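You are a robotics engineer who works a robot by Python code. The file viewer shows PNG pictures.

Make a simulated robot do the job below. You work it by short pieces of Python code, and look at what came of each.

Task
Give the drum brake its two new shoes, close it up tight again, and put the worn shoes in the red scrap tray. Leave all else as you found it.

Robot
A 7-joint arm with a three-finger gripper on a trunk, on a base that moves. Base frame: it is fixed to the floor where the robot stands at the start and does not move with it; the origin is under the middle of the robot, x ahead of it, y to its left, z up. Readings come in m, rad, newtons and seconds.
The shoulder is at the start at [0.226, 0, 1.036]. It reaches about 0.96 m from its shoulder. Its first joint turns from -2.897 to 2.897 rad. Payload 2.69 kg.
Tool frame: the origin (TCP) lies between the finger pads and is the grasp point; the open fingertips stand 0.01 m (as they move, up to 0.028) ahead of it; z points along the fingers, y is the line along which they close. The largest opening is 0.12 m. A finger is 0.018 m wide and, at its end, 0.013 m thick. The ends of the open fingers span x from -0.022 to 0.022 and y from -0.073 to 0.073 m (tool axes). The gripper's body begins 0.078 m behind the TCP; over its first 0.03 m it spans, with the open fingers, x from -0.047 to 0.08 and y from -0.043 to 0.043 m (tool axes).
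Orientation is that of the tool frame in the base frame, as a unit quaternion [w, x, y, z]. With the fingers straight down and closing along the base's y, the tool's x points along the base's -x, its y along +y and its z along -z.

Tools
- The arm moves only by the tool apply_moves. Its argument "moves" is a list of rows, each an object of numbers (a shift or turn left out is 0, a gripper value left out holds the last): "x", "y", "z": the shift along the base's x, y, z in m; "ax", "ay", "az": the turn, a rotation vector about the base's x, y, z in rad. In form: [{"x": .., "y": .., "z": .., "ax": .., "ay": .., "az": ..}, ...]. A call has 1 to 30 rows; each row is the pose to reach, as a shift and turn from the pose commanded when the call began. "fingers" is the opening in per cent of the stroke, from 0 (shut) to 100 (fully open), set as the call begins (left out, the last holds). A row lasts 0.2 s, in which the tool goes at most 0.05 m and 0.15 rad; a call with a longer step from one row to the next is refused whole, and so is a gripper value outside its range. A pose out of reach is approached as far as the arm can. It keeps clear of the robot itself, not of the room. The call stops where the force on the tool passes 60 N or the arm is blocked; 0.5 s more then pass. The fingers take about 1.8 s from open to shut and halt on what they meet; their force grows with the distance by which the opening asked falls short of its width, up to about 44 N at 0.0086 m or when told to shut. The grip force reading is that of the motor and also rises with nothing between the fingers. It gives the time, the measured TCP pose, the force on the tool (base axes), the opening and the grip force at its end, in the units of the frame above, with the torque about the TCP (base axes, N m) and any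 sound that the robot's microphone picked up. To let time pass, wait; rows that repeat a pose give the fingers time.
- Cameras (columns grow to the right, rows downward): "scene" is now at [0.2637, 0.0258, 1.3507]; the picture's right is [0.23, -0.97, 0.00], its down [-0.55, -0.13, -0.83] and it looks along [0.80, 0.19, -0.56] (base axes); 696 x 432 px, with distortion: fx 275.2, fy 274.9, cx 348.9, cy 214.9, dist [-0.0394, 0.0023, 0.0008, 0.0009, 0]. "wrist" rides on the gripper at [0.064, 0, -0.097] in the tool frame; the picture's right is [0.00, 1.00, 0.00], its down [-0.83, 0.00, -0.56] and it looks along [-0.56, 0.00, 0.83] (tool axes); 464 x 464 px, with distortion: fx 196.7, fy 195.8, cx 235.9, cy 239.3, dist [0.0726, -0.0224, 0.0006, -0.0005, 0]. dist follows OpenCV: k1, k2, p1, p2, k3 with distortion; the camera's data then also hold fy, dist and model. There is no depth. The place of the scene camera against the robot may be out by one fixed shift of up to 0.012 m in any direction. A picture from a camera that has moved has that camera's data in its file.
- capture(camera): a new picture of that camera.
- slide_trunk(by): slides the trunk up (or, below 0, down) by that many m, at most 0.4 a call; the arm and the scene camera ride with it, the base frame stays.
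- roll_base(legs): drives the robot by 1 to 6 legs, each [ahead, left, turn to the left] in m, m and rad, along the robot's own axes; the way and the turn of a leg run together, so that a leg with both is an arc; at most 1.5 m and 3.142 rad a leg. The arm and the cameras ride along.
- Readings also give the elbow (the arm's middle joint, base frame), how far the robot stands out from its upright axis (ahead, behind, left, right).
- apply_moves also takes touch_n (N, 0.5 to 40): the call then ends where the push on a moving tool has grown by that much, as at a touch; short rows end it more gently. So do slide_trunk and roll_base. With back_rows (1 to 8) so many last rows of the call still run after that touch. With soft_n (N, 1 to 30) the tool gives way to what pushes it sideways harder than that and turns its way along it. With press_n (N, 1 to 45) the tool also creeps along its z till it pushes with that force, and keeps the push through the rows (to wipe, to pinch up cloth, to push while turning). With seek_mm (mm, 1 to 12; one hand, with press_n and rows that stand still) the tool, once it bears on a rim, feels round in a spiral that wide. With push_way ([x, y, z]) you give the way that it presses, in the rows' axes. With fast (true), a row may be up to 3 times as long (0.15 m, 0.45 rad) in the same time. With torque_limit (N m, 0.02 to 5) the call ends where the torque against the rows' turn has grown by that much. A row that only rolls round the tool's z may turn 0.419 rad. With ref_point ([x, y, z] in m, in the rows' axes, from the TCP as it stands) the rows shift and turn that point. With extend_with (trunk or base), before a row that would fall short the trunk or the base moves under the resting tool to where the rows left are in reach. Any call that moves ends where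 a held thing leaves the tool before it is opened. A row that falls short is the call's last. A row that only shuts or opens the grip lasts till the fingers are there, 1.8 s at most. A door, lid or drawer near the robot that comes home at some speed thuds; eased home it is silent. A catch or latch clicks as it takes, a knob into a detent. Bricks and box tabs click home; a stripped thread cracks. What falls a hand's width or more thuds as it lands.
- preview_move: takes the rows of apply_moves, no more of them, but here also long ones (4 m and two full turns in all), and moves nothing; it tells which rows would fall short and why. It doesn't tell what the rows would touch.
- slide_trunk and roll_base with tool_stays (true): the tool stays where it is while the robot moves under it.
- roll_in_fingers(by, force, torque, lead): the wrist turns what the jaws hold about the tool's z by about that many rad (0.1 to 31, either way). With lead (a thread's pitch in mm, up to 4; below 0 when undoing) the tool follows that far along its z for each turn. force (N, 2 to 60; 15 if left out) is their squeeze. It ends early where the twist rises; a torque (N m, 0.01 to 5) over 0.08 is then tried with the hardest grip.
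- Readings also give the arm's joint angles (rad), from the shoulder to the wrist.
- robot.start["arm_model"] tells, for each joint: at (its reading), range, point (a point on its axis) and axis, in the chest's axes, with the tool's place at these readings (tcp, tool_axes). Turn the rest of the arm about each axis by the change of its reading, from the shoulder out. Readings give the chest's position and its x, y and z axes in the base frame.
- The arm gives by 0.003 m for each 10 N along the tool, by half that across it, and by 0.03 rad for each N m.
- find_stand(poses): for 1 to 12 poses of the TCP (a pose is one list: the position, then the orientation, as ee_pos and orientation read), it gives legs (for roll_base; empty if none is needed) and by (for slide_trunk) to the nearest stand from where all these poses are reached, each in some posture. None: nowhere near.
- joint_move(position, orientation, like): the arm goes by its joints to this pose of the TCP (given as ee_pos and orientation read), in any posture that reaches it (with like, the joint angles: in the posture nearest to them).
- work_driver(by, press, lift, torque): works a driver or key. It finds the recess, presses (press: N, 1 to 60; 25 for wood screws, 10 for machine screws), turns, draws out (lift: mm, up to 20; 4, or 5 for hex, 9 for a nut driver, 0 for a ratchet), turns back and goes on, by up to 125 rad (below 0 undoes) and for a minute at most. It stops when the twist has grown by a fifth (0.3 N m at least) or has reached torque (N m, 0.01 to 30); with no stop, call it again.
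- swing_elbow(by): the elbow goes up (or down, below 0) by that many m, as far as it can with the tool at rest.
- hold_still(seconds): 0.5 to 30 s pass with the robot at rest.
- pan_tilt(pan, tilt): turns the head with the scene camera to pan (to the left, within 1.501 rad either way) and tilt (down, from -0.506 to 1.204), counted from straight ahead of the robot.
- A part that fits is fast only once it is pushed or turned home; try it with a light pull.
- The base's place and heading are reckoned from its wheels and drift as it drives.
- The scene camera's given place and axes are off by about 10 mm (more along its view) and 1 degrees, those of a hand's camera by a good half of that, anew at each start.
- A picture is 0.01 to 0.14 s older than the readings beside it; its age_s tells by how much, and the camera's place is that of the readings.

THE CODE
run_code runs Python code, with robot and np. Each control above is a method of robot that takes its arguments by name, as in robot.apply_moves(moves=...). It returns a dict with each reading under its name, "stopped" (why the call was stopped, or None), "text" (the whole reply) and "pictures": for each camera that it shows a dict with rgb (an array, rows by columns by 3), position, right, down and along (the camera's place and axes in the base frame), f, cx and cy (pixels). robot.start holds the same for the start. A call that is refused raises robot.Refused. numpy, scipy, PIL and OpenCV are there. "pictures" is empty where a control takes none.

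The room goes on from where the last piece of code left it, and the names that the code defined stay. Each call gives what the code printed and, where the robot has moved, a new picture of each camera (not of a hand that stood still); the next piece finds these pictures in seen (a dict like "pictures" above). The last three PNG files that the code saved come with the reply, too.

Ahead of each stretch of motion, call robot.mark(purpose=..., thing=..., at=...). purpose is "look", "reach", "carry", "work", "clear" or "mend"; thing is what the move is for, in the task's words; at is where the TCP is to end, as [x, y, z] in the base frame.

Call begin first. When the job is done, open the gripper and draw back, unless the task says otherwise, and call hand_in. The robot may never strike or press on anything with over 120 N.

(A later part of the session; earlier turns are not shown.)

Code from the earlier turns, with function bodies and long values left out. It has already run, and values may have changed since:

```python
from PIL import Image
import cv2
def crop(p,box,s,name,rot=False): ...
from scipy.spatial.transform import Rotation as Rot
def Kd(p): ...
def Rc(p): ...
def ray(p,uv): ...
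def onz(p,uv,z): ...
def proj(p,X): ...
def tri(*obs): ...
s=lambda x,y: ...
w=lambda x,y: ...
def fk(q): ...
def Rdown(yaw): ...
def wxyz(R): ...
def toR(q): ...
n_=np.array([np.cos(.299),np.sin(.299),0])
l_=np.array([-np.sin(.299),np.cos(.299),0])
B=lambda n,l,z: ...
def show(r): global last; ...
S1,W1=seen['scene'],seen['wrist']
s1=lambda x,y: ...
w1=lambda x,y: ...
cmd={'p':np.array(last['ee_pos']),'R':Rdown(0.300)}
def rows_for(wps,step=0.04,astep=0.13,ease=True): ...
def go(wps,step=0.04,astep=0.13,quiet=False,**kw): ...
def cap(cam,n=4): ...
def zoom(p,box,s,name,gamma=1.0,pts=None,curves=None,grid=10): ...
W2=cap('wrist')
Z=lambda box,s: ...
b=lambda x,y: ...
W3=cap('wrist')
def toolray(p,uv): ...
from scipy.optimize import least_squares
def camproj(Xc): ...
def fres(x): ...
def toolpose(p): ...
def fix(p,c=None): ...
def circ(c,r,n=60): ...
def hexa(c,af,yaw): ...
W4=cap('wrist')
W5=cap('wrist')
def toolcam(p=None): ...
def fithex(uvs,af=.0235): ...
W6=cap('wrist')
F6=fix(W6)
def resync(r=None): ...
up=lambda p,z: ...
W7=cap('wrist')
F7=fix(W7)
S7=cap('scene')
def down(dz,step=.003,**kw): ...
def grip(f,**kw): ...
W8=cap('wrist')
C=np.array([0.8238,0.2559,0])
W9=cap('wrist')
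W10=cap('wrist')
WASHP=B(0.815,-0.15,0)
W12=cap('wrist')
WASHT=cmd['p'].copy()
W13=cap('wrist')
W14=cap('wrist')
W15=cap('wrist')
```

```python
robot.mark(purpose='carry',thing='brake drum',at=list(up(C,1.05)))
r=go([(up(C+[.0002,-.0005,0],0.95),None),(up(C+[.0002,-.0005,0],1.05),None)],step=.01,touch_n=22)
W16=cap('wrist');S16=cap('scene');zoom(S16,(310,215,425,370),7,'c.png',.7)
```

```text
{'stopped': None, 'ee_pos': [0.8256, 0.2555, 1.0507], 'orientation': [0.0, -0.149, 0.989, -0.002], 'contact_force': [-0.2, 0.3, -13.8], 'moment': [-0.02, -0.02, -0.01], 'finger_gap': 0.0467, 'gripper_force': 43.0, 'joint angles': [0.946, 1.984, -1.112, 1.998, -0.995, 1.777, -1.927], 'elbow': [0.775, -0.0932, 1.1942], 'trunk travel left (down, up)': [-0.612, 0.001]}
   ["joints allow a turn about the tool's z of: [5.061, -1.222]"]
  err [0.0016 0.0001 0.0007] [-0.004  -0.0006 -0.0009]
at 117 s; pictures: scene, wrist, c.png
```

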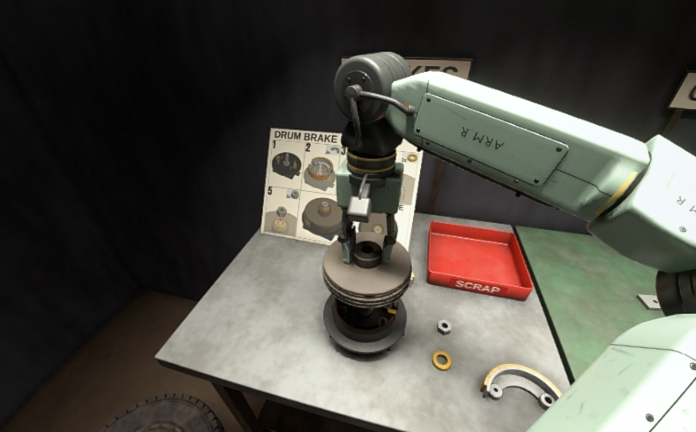

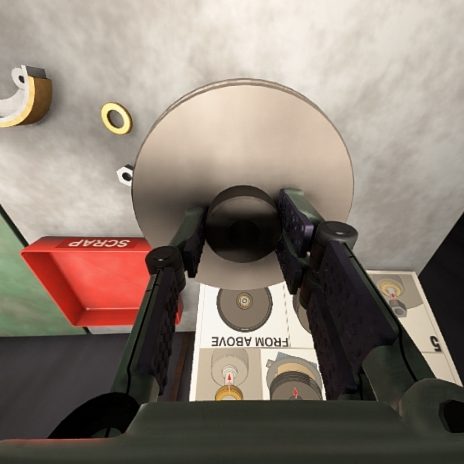

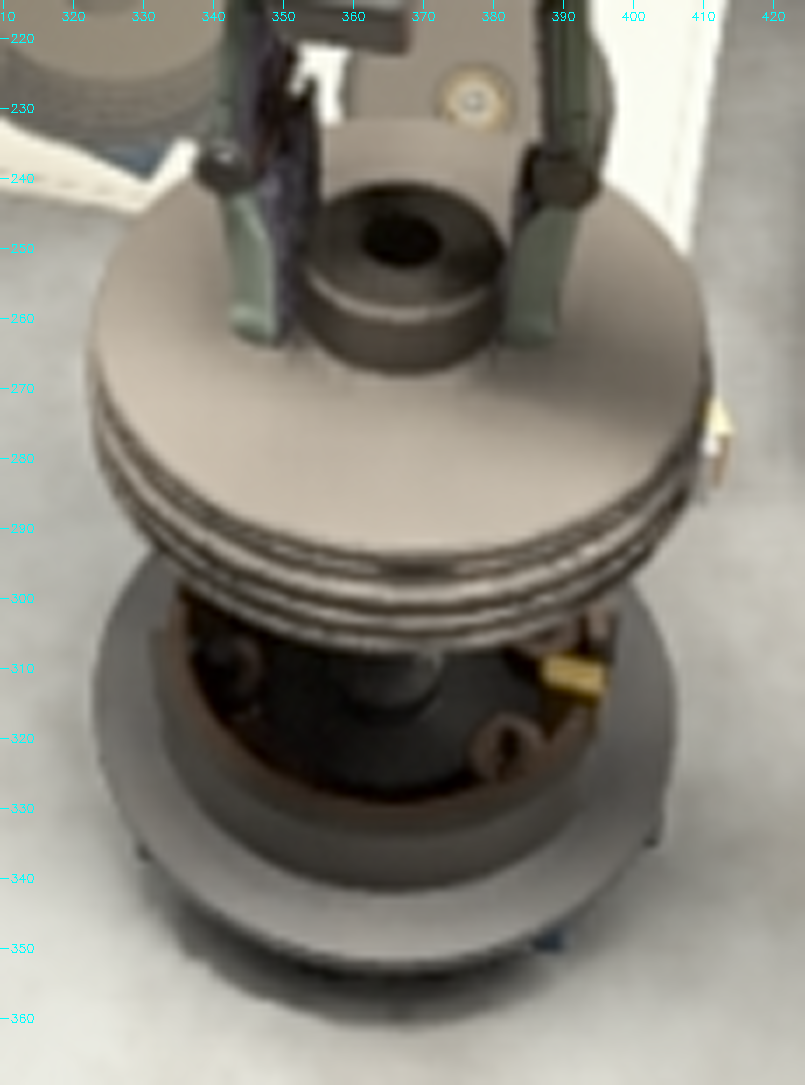

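```python
DRUMP=B(0.875,0.215,0)
robot.mark(purpose='carry',thing='brake drum',at=list(up(DRUMP,0.911)))
r=go([(up(C+(DRUMP-C)*.7,1.05),None),(up(DRUMP,1.0),None),(up(DRUMP,0.932),None)],step=.022)
r=down(0.04,step=.003,touch_n=10)
W17=cap('wrist');S17=cap('scene');zoom(S17,(315,260,415,360),11,'c.png',.6)
zoom(W17,(180,165,310,295),8,'a.png',.6)
```

```text
{'stopped': None, 'ee_pos': [0.7739, 0.4624, 0.933], 'orientation': [0.0, -0.149, 0.989, -0.002], 'contact_force': [-0.1, -0.1, -11.9], 'moment': [0.04, 0.0, -0.01], 'finger_gap': 0.0467, 'gripper_force': 42.9, 'joint angles': [0.316, 1.869, -1.449, 1.836, -1.251, 1.609, -1.592], 'elbow': [0.8386, 0.1086, 1.1452], 'trunk travel left (down, up)': [-0.612, 0.001]}
   ["joints allow a turn about the tool's z of: [4.712, -1.396]"]
  err [ 0.0011 -0.0008  0.001 ] [-0.004  -0.0006 -0.0009]
{'stopped': "stopped in row 13: the force on the tool changed by as much as was asked; the commanded pose now lies on the row's line, as far along as the tool got", 'ee_pos': [0.773, 0.4638, 0.9022], 'orientation': [0.0, -0.149, 0.989, -0.002], 'contact_force': [1.3, 1.1, -11.3], 'moment': [0.0, 0.01, 0.02], 'finger_gap': 0.0467, 'gripper_force': 43.0, 'joint angles': [0.314, 1.834, -1.494, 1.866, -1.297, 1.567, -1.576], 'elbow': [0.8433, 0.1099, 1.1315], 'trunk travel left (down, up)': [-0.612, 0.001]}
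   ["joints allow a turn about the tool's z of: [4.712, -1.396]", "stopped in row 13: the force on the tool changed by as much as was asked; the commanded pose now lies on the row's line, as far along as the tool got"]
at 124 s; pictures: scene, wrist, c.png, a.png
```

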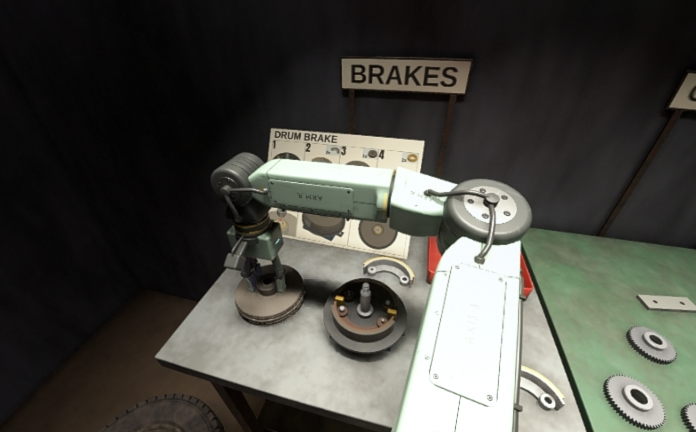

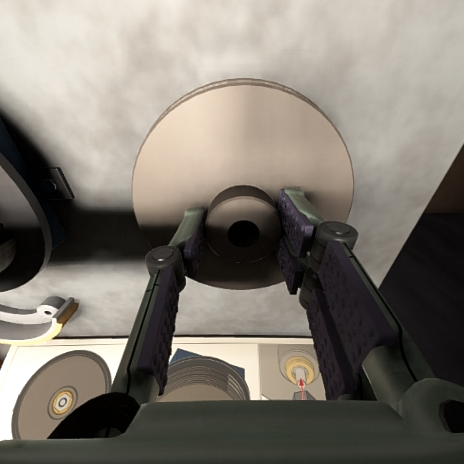

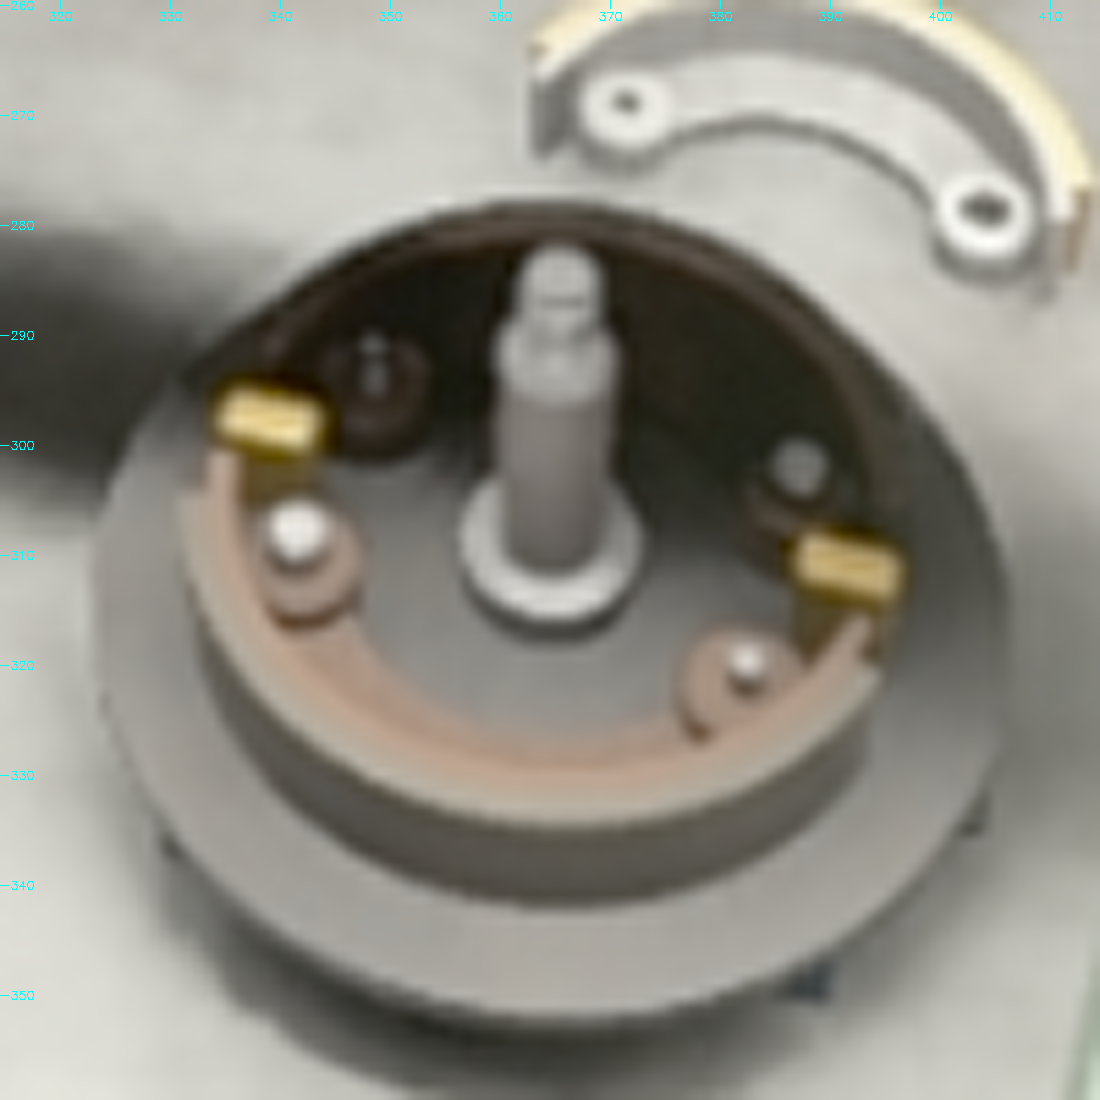

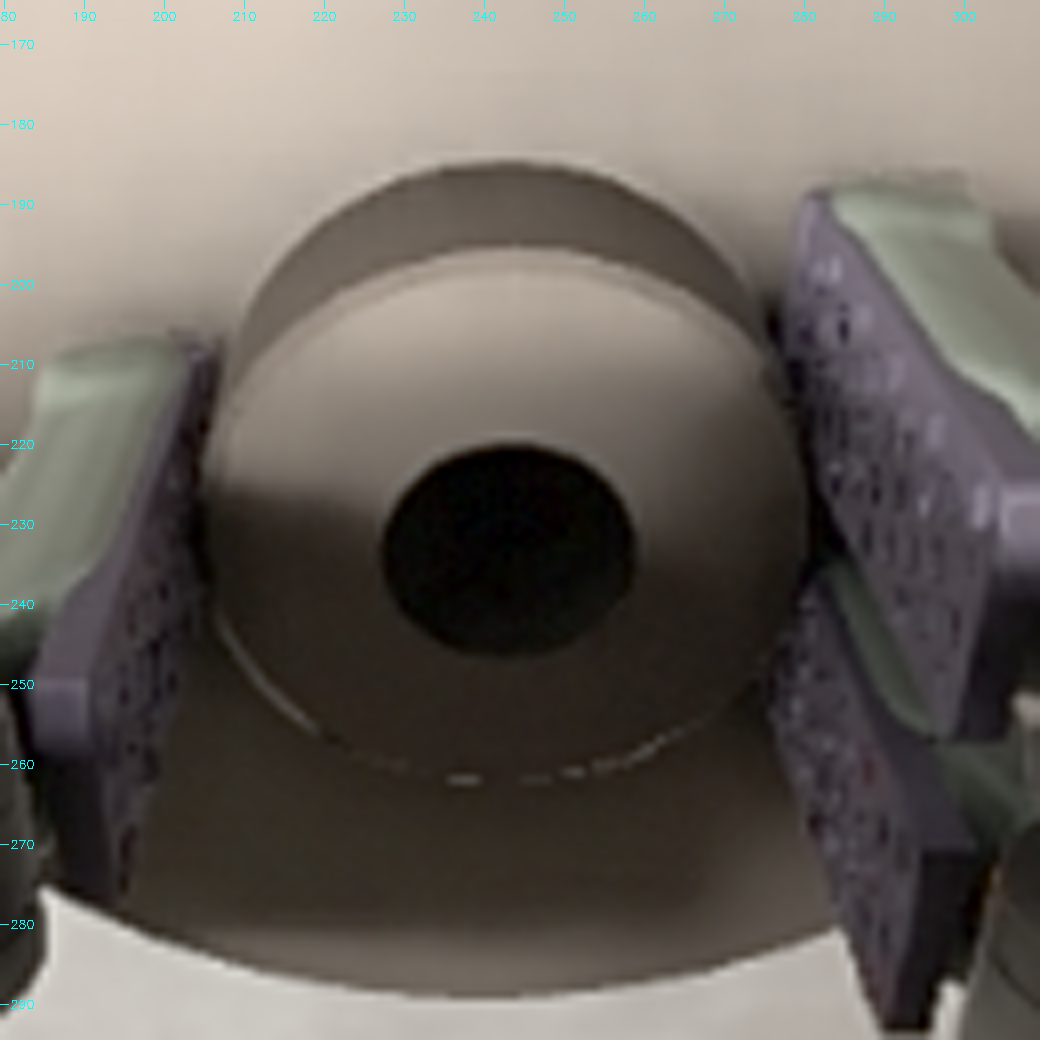

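```python
zoom(W12,(0,130,150,270),7,'a.png',.9)
zoom(W6,(85,168,195,268),10,'b.png',1.2)
zoom(S16,(425,305,575,420),7,'c.png',1.0)
```

```text
at 124 s; pictures: a.png, b.png, c.png
```

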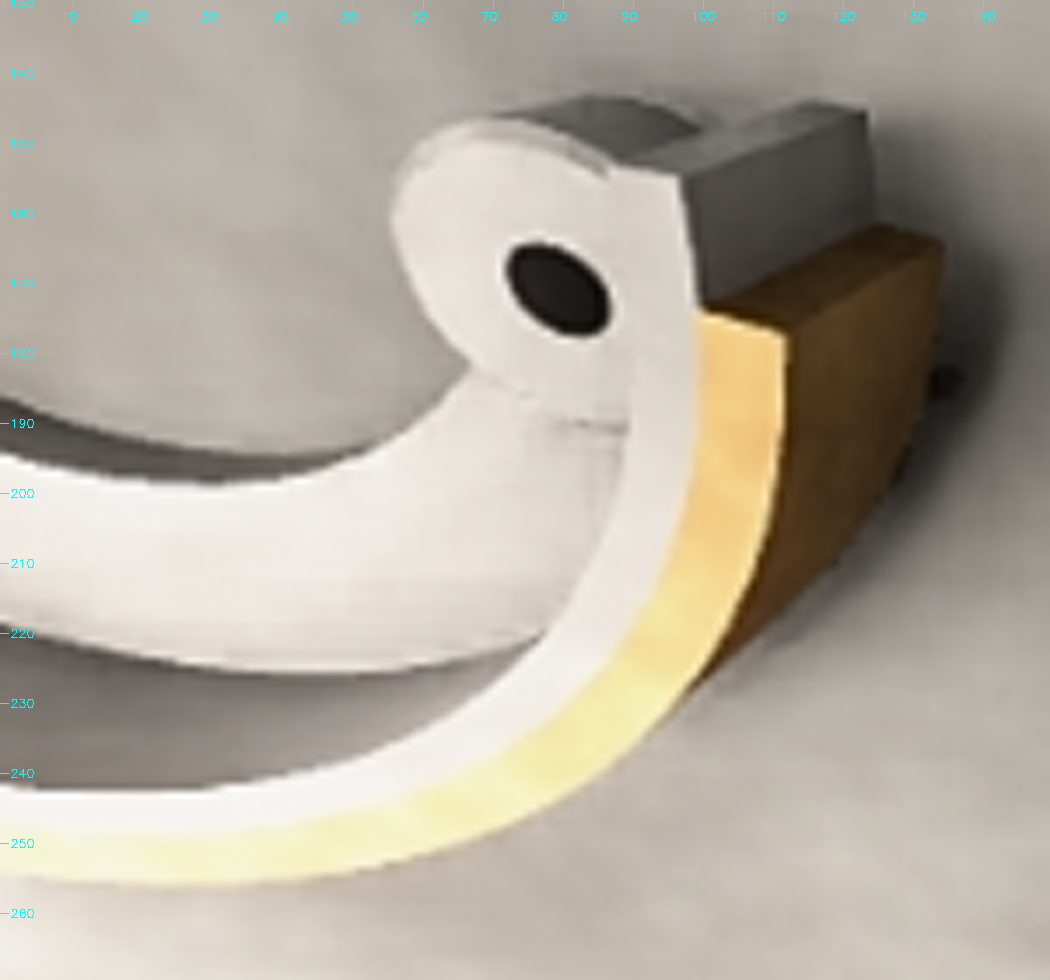

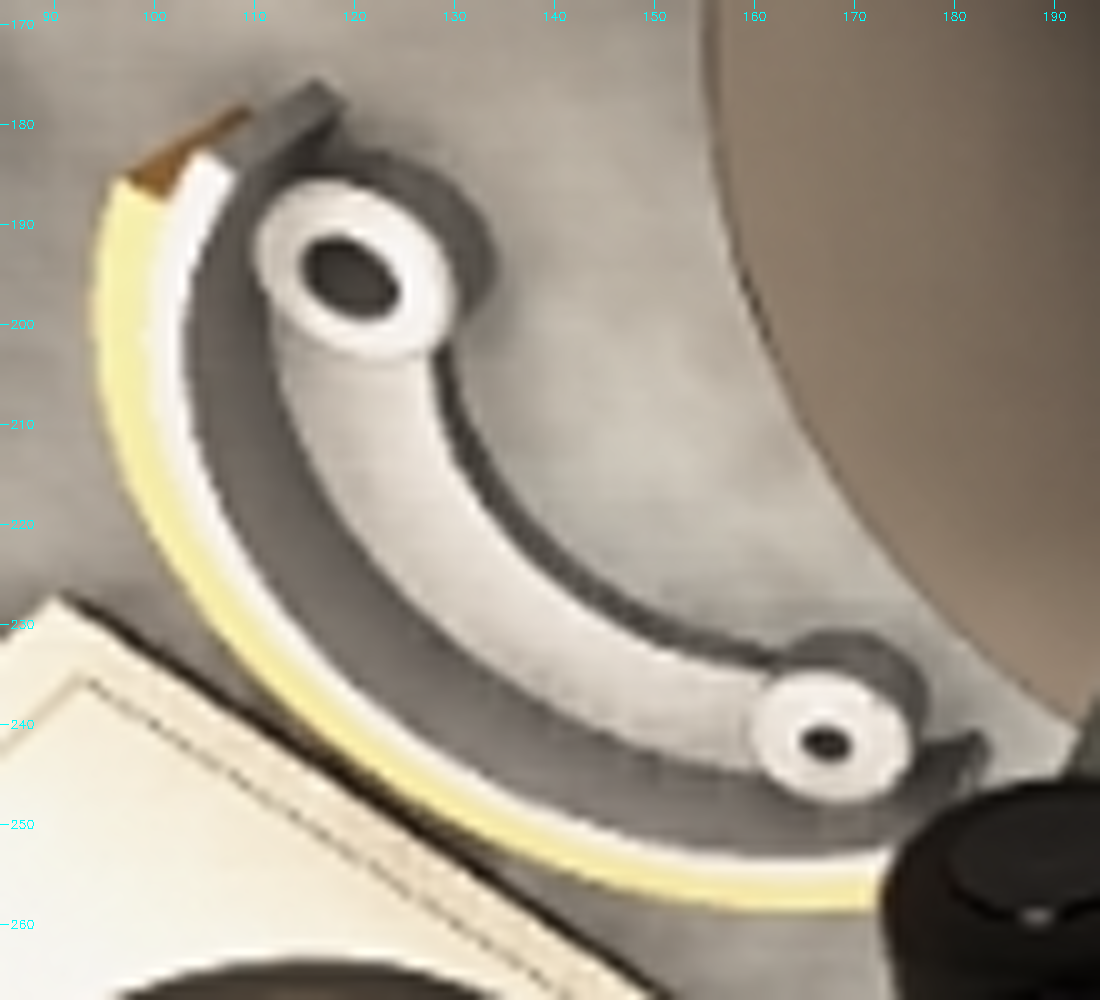

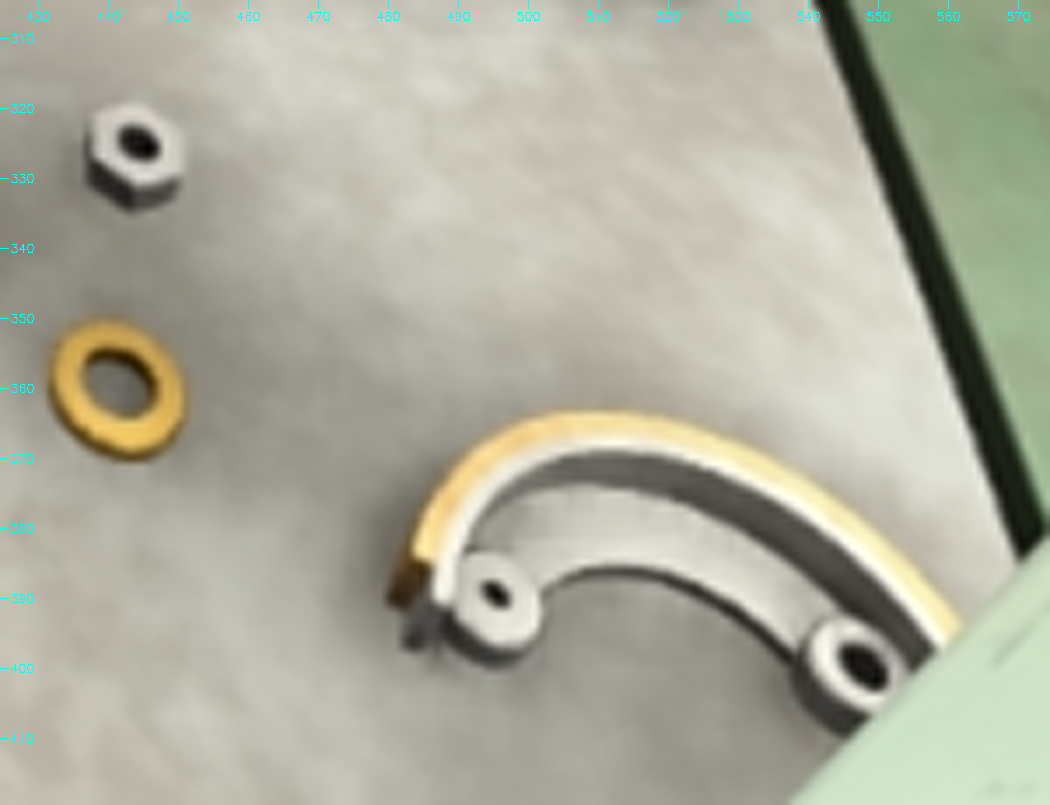

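```python
ZT=0.8404
F12=fix(W12);z12=Z((0,130),7);z6=Z((85,168),10);z16=Z((425,305),7);z17=Z((315,260),11)
def blob(p,uv,rad=4,dark=True):
    g=p.get('rgbf',p['rgb'].astype(float)).mean(2);uv=np.array(uv,float)
    for it in range(4):
        yy,xx=np.mgrid[:g.shape[0],:g.shape[1]];m=(xx-uv[0])**2+(yy-uv[1])**2<=rad**2
        v=g[m] if not dark else -g[m];lo,hi=np.percentile(v,20),v.max();wt=np.clip((v-lo)/(hi-lo)-.25,0,.5)
        uv=np.array([(xx[m]*wt).sum(),(yy[m]*wt).sum()])/wt.sum()
    return uv
X0,_=tri((fix(W2),b(707,702)),(F6,z6(826,743)),(F7,(392.5,300)))
obs=[]
for p in (W1,W2,W3,W4,W5,W6,W7,W8,W9,W10,W17):
    q=fix(p);u0=proj(q,X0)[0];u=blob(p,u0,3.3 if p is not W1 else 2.2);obs.append((q,u))
Xs,e=tri(*obs);print(Xs,e)
Xb,e=tri((F6,z6(350,277)),(fix(W2),blob(W2,b(868,722),4)));print(Xb,e,onz(F6,z6(350,277),Xs[2]))
def vert(p,top,bot):
    Xb_=onz(p,bot,ZT);o,v=ray(p,top);t=np.dot((Xb_-o)[:2],v[:2])/np.dot(v[:2],v[:2]);return o[2]+t*v[2]-ZT
print('H',vert(F12,z12(680,177),z12(866,112)),vert(F12,z12(785,336),z12(943,243)),vert(F6,z6(200,148),z6(318,80)),vert(F6,z6(235,175),z6(345,102)))
def fitcirc(Pt):
    Pt=np.array(Pt)[:,:2];s_=least_squares(lambda x:np.hypot(*(Pt-x[:2]).T)-x[2],[*(Pt.mean(0)),.05]);return s_.x,np.abs(s_.fun).max()
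for H in (.022,.024):
  print(H,'out',fitcirc([onz(F6,z6(*u),ZT+H) for u in [(115,180),(92,320),(130,500),(220,660),(350,775),(500,860),(660,903),(860,908)]]),
   'in',fitcirc([onz(F6,z6(*u),ZT+H) for u in [(233,177),(186,300),(205,450),(290,620),(410,735),(560,818),(720,855),(880,848)]]))
for hw in (.006,.008,.010,.012):
  print(hw,'webout',fitcirc([onz(F6,z6(*u),ZT+hw) for u in [(270,320),(290,450),(370,585),(480,685),(620,750),(750,772)]]),
   'webin',fitcirc([onz(F6,z6(*u),ZT+hw) for u in [(430,360),(450,465),(510,555),(590,620),(680,655),(765,667)]]))
```

```text
[0.9525 0.3047 0.8535] [0.0017, 0.0009, 0.0009, 0.001, 0.001, 0.0004, 0.001, 0.0009, 0.0009, 0.0012, 0.0014]
[0.9653 0.2259 0.8525] [0.0002, 0.0002] [0.9644 0.2258 0.8535]
H 0.024987572005909064 0.02527200901913207 0.02517035567546655 0.025018198816573523
0.022 out (array([0.9448, 0.2645, 0.0641]), np.float64(0.0009362189909224855)) in (array([0.941 , 0.2635, 0.0562]), np.float64(0.0008178898623961636))
0.024 out (array([0.9435, 0.2639, 0.0635]), np.float64(0.0009276182180709691)) in (array([0.9398, 0.2629, 0.0557]), np.float64(0.0008103761452343539))
0.006 webout (array([0.9484, 0.2641, 0.0496]), np.float64(0.0003155163025992322)) webin (array([0.9444, 0.2631, 0.0336]), np.float64(0.00030103423723840117))
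0.008 webout (array([0.9471, 0.2635, 0.0492]), np.float64(0.0003128161870863469)) webin (array([0.9432, 0.2625, 0.0333]), np.float64(0.0002984580559391922))
0.01 webout (array([0.9459, 0.2629, 0.0487]), np.float64(0.000310116072020368)) webin (array([0.942 , 0.2619, 0.033 ]), np.float64(0.0002958818748481154))
0.012 webout (array([0.9446, 0.2623, 0.0483]), np.float64(0.0003074159567695786)) webin (array([0.9408, 0.2613, 0.0327]), np.float64(0.000293305693475035))
at 124 s; pictures: none, as the robot has not moved
```

```python
def ortho(p,c,z,half=.075,px=900,yaw=0.299,gamma=1.,name=None,marks=None):
    # up = +n (yaw), left = +l
    t=(np.arange(px)+.5)/px*2*half-half;U,V=np.meshgrid(t,t)
    nn=np.array([np.cos(yaw),np.sin(yaw)]);ll=np.array([-nn[1],nn[0]])
    X=np.c_[np.array(c[:2])-V.reshape(-1,1)*nn-U.reshape(-1,1)*ll,np.full(px*px,z)]
    cc=(X-p['position'])@Rc(p);K,d=Kd(p);x=cc[:,0]/cc[:,2];y=cc[:,1]/cc[:,2];r2=x*x+y*y;k=1+d[0]*r2+d[1]*r2*r2
    u=K[0,0]*(x*k+2*d[2]*x*y+d[3]*(r2+2*x*x))+K[0,2];v=K[1,1]*(y*k+d[2]*(r2+2*y*y)+2*d[3]*x*y)+K[1,2]
    im=cv2.remap(p.get('rgbf',p['rgb'].astype(np.float32)),u.reshape(px,px).astype(np.float32),v.reshape(px,px).astype(np.float32),cv2.INTER_CUBIC)
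    im=np.ascontiguousarray((255*(np.clip(im,0,255)/255)**gamma).astype(np.uint8))
    for m in (marks if marks is not None else []):
        dd=np.array(m[:2])-c[:2];cv2.circle(im,(int((half-dd@ll)/2/half*px),int((half-dd@nn)/2/half*px)),1,(0,255,0),-1)
    if name: Image.fromarray(im).save(name)
    return lambda x,y:np.r_[np.array(c[:2])-((y+.5)/px*2*half-half)*nn-((x+.5)/px*2*half-half)*ll,z]
XsB=onz(F12,z12(559,290),ZT+.013)
SO=[(z17(559,278),[.8241,.2556,.955]),(z16(138,143),[.8915,.1127,ZT+.016]),(z16(118,386),[.8237,.0963,ZT+.006]),(z17(626,102),Xs),(z17(985,209),[.9646,.2258,.8534]),(z16(495,594),XsB)]
def sfix(p,c=None):
    c=SC if c is None else c
    q=dict(p);q['position']=p['position']+c[:3];q['right'],q['down'],q['along']=(Rot.from_rotvec(c[3:]).as_matrix()@Rc(p)).T;return q
so=least_squares(lambda c:np.r_[np.concatenate([proj(sfix(S17,c),X)[0]-uv for uv,X in SO])/.4,c[:3]/.01,c[3:]/.015],np.zeros(6),x_scale=.001);SC=so.x;print(SC,so.fun.round(1))
oa=ortho(F6,np.array([.97,.27]),ZT+.025,name='a.png',gamma=1.3)
ob=ortho(sfix(S7),B(.8,-.29,0),ZT+.025,name='b.png',gamma=1.3)
oc=ortho(sfix(S17),C,.902,name='c.png',gamma=.6,marks=circ(C,.06,120))
```

```text
[-0.0012 -0.0049 -0.0062 -0.0046  0.0126  0.0048] [ 0.7  0.  -0.8 -2.4 -0.3  1.1  0.2  0.7  0.   0.2  0.2  0.5 -0.1 -0.5
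 -0.6 -0.3  0.8  0.3]
at 124 s; pictures: a.png, b.png, c.png
```

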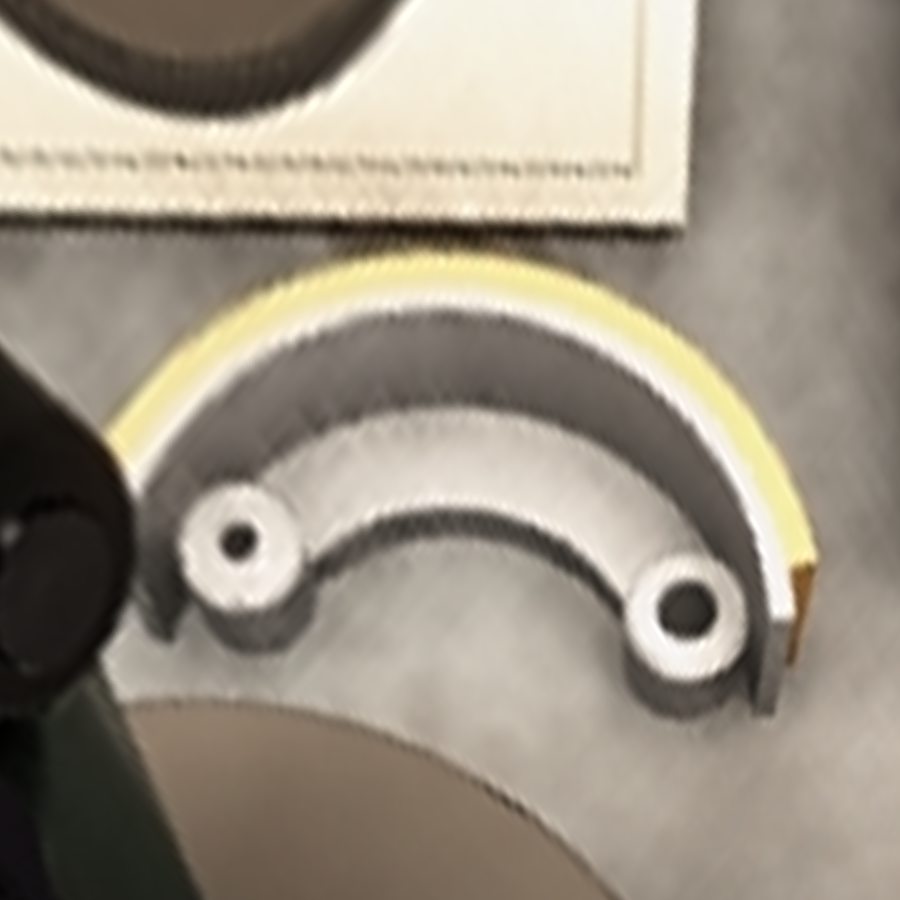

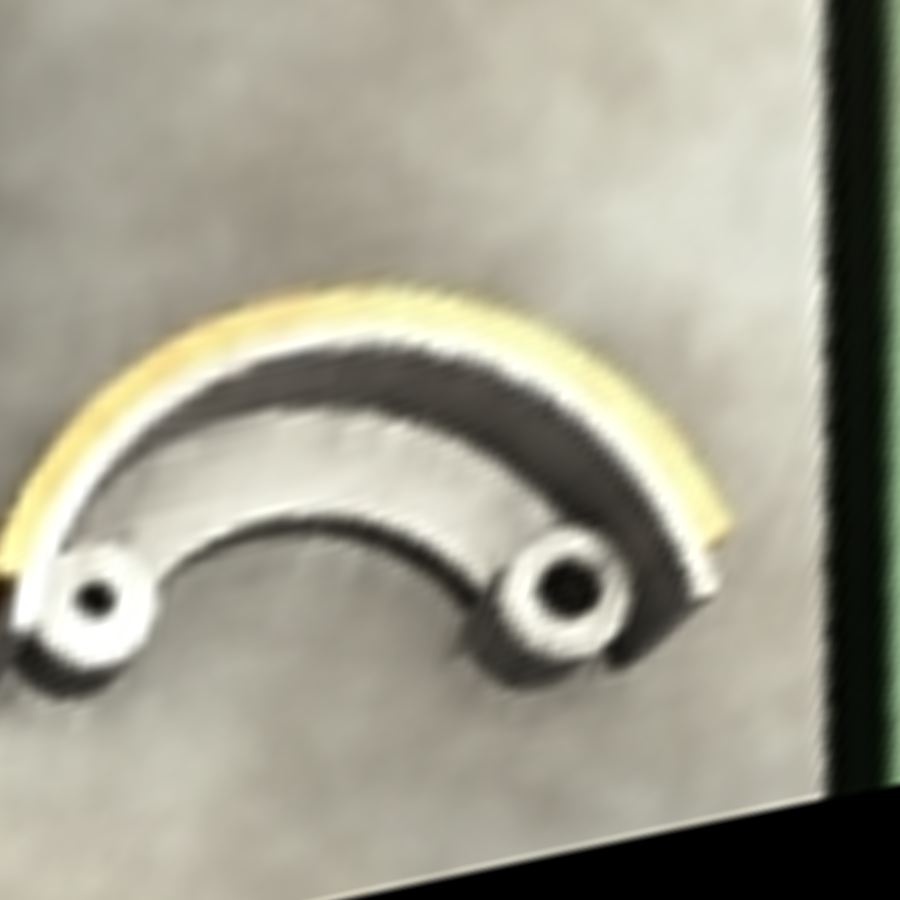

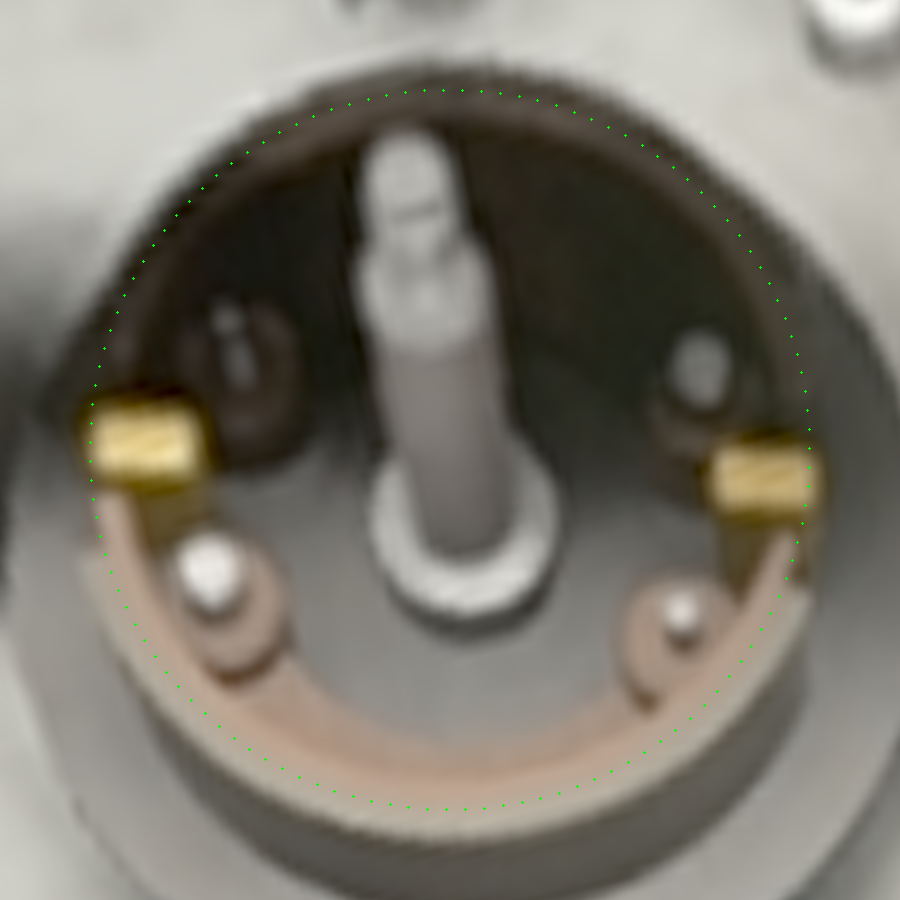

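```python
z7=Z((262,124),7);G7=sfix(S7);G16=sfix(S16)
nl=lambda X:np.array([X@n_,X@l_,X[2]])
for u,v in [((931,363),(766,170)),((808,740),(697,497)),((1015,943),(846,611))]:
    X,e=tri((G7,z7(*u)),(fix(W2),b(*v)));print(nl(X),e)
print(nl(onz(G7,z7(1015,943),ZT)),nl(onz(F6,z6(55,596),ZT)))
print('A apex',nl(oa(490,283)),'B apex',nl(ob(370,315)))
pins=[oc(*u) for u in [(226,315),(702,365),(681,612),(211,568)]]
for X in pins: d=X-C;print(np.hypot(*d[:2]),np.arctan2(d[1],d[0]))
def prev(wps):
    rows=[]
    for p,R in wps:
        rows.append(dict(zip(['x','y','z','ax','ay','az'],map(float,list(np.array(p)-cmd['p'])+[0,0,R-0.3]))))
    print(robot.preview_move(moves=rows)['text'])
TH=0.22;u_=lambda t:np.array([np.cos(t),np.sin(t),0])
y1=TH-np.pi/2
prev([(up(DRUMP,1.0),.3),(up(C+.059*u_(TH),1.0),y1),(up(C+.059*u_(TH),.915),y1),(up(C+.059*u_(TH),1.0),y1),(B(.955,-.27,.98),y1),(B(.955,-.27,.88),y1),(B(.955,-.27,.98),y1),(B(1.035,-.035,.98),y1),(B(1.035,-.035,.88),y1),(B(1.035,-.035,1.0),y1),(up(C+.059*u_(TH),.915),y1),(up(C,1.0),y1),(up(C-.059*u_(TH),.915),y1),(up(C-.059*u_(TH),1.0),y1),
 (B(.83,-.15,.98),y1-1.5),(B(.88,-.27,.95),y1-3.05),(B(.88,-.27,.88),y1-3.05),(B(.82,-.28,.88),y1-3.05),(B(.82,-.28,.95),y1-3.05),(B(.8,-.15,.98),y1-1.5),(up(C-.059*u_(TH),1.0),y1)])
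zoom(S16,(420,215,545,310),8,'c.png')
```

```text
[ 1.1706 -0.0108  1.0228] [0.0001, 0.0001]
[1.1038 0.0159 0.8956] [0.0005, 0.0005]
[ 1.0691 -0.0695  0.8424] [0.0, 0.0]
[ 1.0712 -0.0696  0.8404] [ 1.0693 -0.0686  0.8404]
A apex [ 1.0342 -0.0345  0.8654] B apex [ 0.8224 -0.2767  0.8654]
0.04347492891822187 1.3280619028903107
0.04437732779497006 -0.9488581245005936
0.04714001013529331 -1.883825693776926
0.044386090163473474 2.330925049435326
every row is in reach
at 124 s; pictures: scene, wrist, c.png
```

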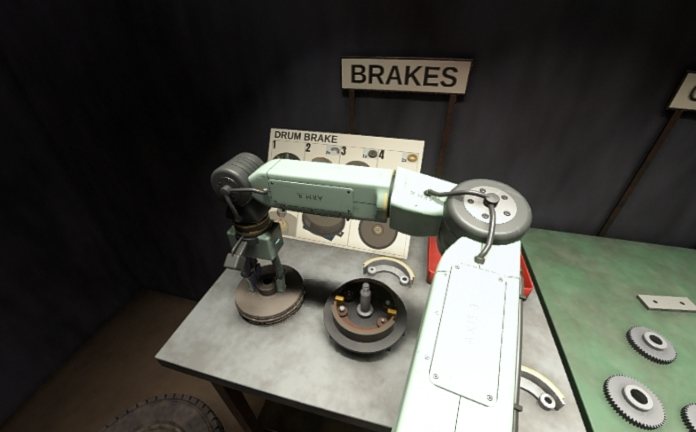

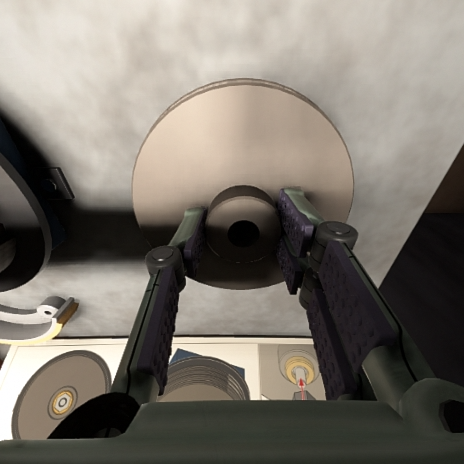

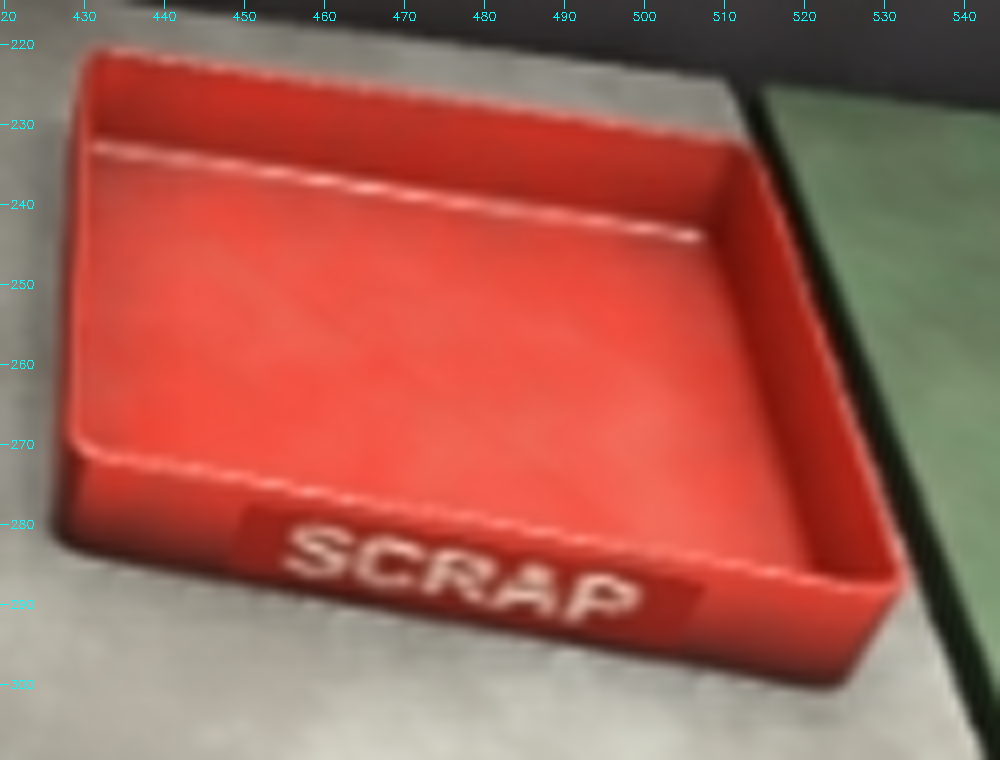

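```python
TH=0.207;y1=TH-np.pi/2
robot.mark(purpose='clear',thing='brake drum',at=list(up(DRUMP,0.96)))
r=robot.apply_moves(moves=[{'z':-.0015}]*4,fingers=50);cmd['p'][2]-=.0015;show(r)
DRUMT=cmd['p'].copy()
GF=C+.0585*u_(TH)
robot.mark(purpose='reach',thing='far worn shoe',at=list(up(GF,0.917)))
r=go([(up(DRUMP,0.955),None),(up(DRUMP+(GF-DRUMP)*.4,1.005),Rdown(-.3)),(up(GF,1.0),Rdown(y1))],step=.03,astep=.14)
W18=cap('wrist');F18=fix(W18);S18=cap('scene');print(toolpose(W18)[0])
zoom(F18,(115,95,275,255),7,'a.png',.6)
```

```text
{'stopped': None, 'ee_pos': [0.7725, 0.4625, 0.9003], 'orientation': [0.0, -0.149, 0.989, -0.002], 'contact_force': [-0.6, -0.5, -1.0], 'moment': [0.04, 0.0, 0.0], 'finger_gap': 0.0598, 'gripper_force': 0.1, 'joint angles': [0.316, 1.833, -1.497, 1.869, -1.3, 1.564, -1.574], 'elbow': [0.8451, 0.1081, 1.1291], 'trunk travel left (down, up)': [-0.612, 0.001]}
   ['mean force: [-0.25, 0.24, 0.08]', "joints allow a turn about the tool's z of: [4.712, -1.396]"]
{'stopped': None, 'ee_pos': [0.8817, 0.2667, 1.0002], 'orientation': [-0.003, 0.633, 0.774, 0.001], 'contact_force': [0.0, -0.4, 0.8], 'moment': [0.0, -0.02, 0.01], 'finger_gap': 0.0598, 'gripper_force': 0.0, 'joint angles': [0.899, 1.957, -1.295, 1.913, -1.108, 1.679, -0.374], 'elbow': [0.7894, -0.078, 1.1793], 'trunk travel left (down, up)': [-0.612, 0.001]}
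   ["joints allow a turn about the tool's z of: [3.491, -2.618]"]
  err [ 0.0006 -0.0012  0.0002] [ 0.0053  0.0034 -0.0072]
[0.8814 0.2657 0.9987]
at 128 s; pictures: scene, wrist, a.png
```

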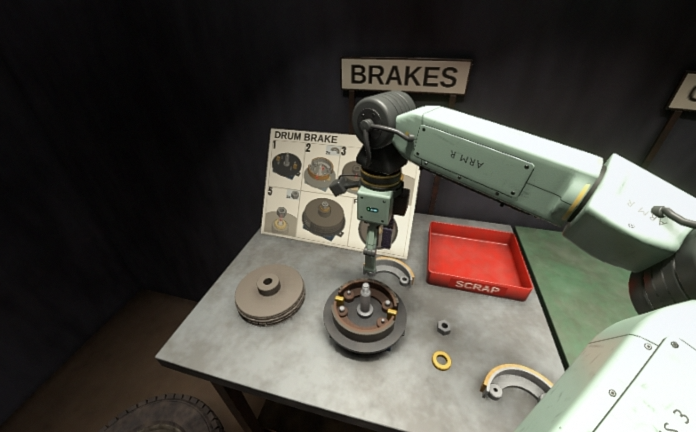

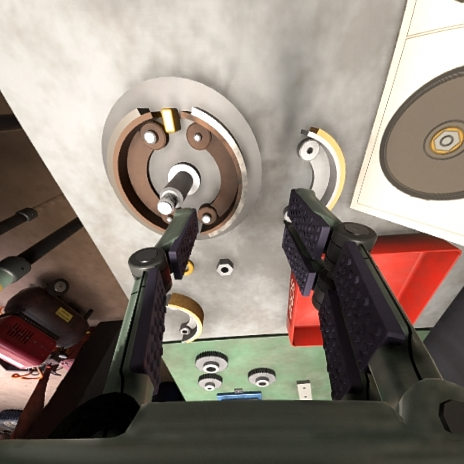

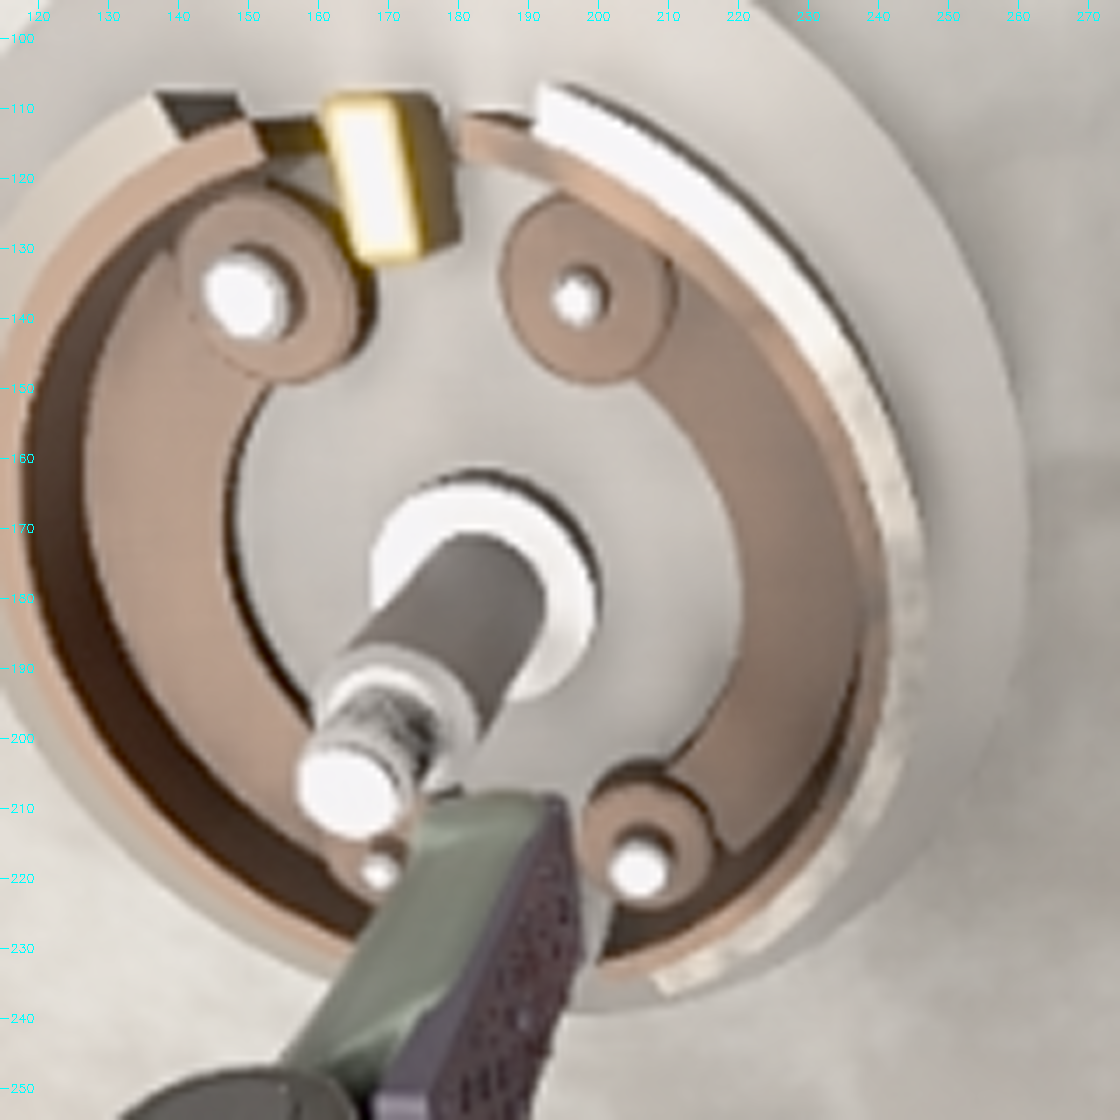

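```python
z18=Z((115,95),7);G18=sfix(S18)
uw=[blob(W18,z18(*u),rr,False) for u,rr in [((577,299),5),((639,867),6),((378,873),4),((243,297),8),((349,792),9)]]
us=[blob(S18,z17(*u),rr,False) for u,rr in [((372,345),2.5),((800,466),3.5),((746,660),2.5),((297,528),3.5)]]+[z17(559,278)]
PT=[]
for u,v in zip(uw,us):
    X,e=tri((F18,u),(G18,v));PT.append(X);d=X-C;print(X,e,np.hypot(*d[:2]),np.arctan2(d[1],d[0]))
print(onz(F18,uw[4],.955))
for zp in (.894,.898):
    Q=np.array([onz(F18,u,zp) for u in uw[:4]]);c=Q.mean(0);d=Q-c;print(c,np.hypot(d[:,0],d[:,1]),np.arctan2(d[:,1],d[:,0]))
for zt in (.900,.903):
    print(fitcirc([onz(F18,z18(*u),zt) for u in [(265,160),(150,222),(60,340),(22,490),(55,670),(150,810),(260,900),(365,940),(600,962),(740,912),(830,810),(863,680),(850,520),(790,370),(690,258),(570,182),(463,152)]]))
    print(fitcirc([onz(F18,z18(*u),zt) for u in [(155,93),(50,150),(0,830),(130,870),(330,980),(672,996),(800,920),(895,785),(927,620),(900,440),(810,270),(690,158),(540,83)] if u!=(0,830)]))
print('holeA',onz(F18,blob(W18,(310,150),4),.8534),Xs)
zoom(S18,(315,260,415,360),10,'c.png',.8,pts=us)
```

```text
[0.836  0.2987 0.8971] [0.0005, 0.0005] 0.04446237737701126 1.2928534833509917
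[0.8534 0.221  0.8972] [0.0001, 0.0001] 0.04576794774145034 -0.8683874971199641
[0.8136 0.2121 0.8966] [0.0002, 0.0002] 0.044971546458257614 -1.7993655200376026
[0.7964 0.2899 0.8967] [0.0004, 0.0004] 0.043700451412556275 2.2492149159277655
[0.825  0.2558 0.9542] [0.0005, 0.0005] 0.0011900968586281767 -0.05487533089908759
[0.8255 0.2558 0.955 ]
[0.8244 0.2541 0.894 ] [0.0452 0.0453 0.0452 0.0453] [ 1.3164 -0.8816 -1.8256  2.2599]
[0.8252 0.2556 0.898 ] [0.0443 0.0444 0.0442 0.0443] [ 1.3164 -0.8816 -1.8256  2.2599]
(array([0.8257, 0.2548, 0.0564]), np.float64(0.0015039201813143166))
(array([0.8247, 0.2548, 0.0655]), np.float64(0.0011702802261909784))
(array([0.8263, 0.2559, 0.0555]), np.float64(0.001480261134418237))
(array([0.8254, 0.2559, 0.0645]), np.float64(0.0011518698642952463))
holeA [0.9524 0.3047 0.8534] [0.9525 0.3047 0.8535]
at 128 s; pictures: c.png
```

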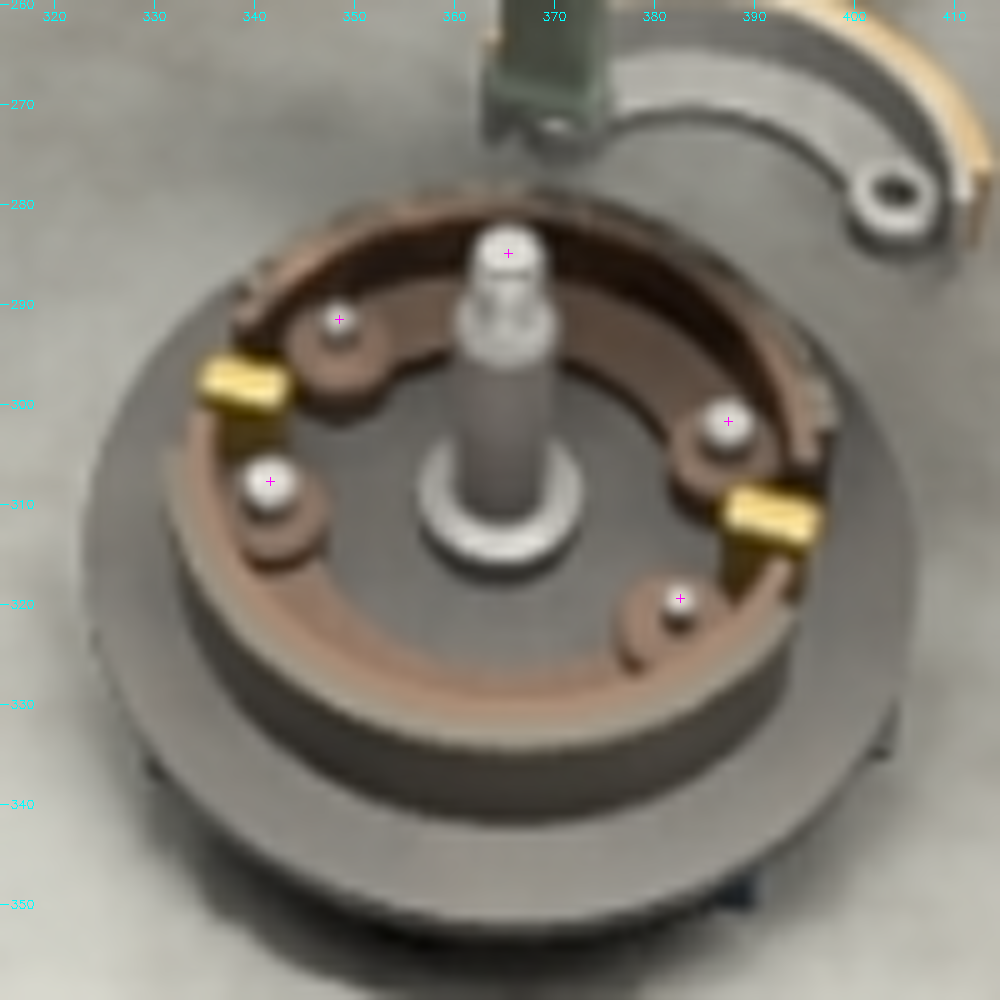

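```python
Cv=np.array([.8250,.2553,0]);TH=.217;y1=TH-np.pi/2
for nm,L in dict(i=[(265,160),(150,222),(60,340),(22,490),(55,670),(150,810),(260,900),(365,940),(600,962),(740,912),(830,810),(863,680),(850,520),(790,370),(690,258),(570,182),(463,152)],o=[(155,93),(50,150),(130,870),(330,980),(672,996),(800,920),(895,785),(927,620),(900,440),(810,270),(690,158),(540,83)]).items():
    d=np.array([onz(F18,z18(*u),.902) for u in L])-Cv;print(nm,np.c_[np.degrees(np.arctan2(d[:,1],d[:,0])-TH),1000*np.hypot(d[:,0],d[:,1])].round(1).tolist())
o18=ortho(F18,Cv,.902,yaw=TH,name='a.png',gamma=.8,marks=np.r_[circ(Cv,.055,120),circ(Cv,.065,120)],half=.08,px=1000)
_=ortho(G18,Cv,.902,yaw=TH,name='b.png',gamma=.6,marks=np.r_[circ(Cv,.055,120),circ(Cv,.065,120)],half=.08,px=1000)
```

```text
i [[102.4, 55.3], [119.1, 54.8], [139.1, 54.3], [160.5, 54.7], [-174.5, 55.7], [-151.7, 55.6], [-131.6, 55.6], [-114.8, 53.8], [-75.7, 55.0], [-50.6, 57.4], [-28.0, 57.5], [-7.2, 56.2], [15.2, 56.1], [34.8, 57.1], [51.5, 57.0], [66.9, 56.7], [79.2, 55.9]]
o [[110.4, 64.1], [123.0, 65.2], [-146.5, 65.7], [-117.7, 63.5], [-67.7, 64.8], [-45.1, 64.8], [-20.9, 64.7], [1.2, 64.7], [21.9, 65.4], [41.1, 65.9], [56.3, 65.4], [71.8, 64.5]]
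at 128 s; pictures: a.png, b.png
```

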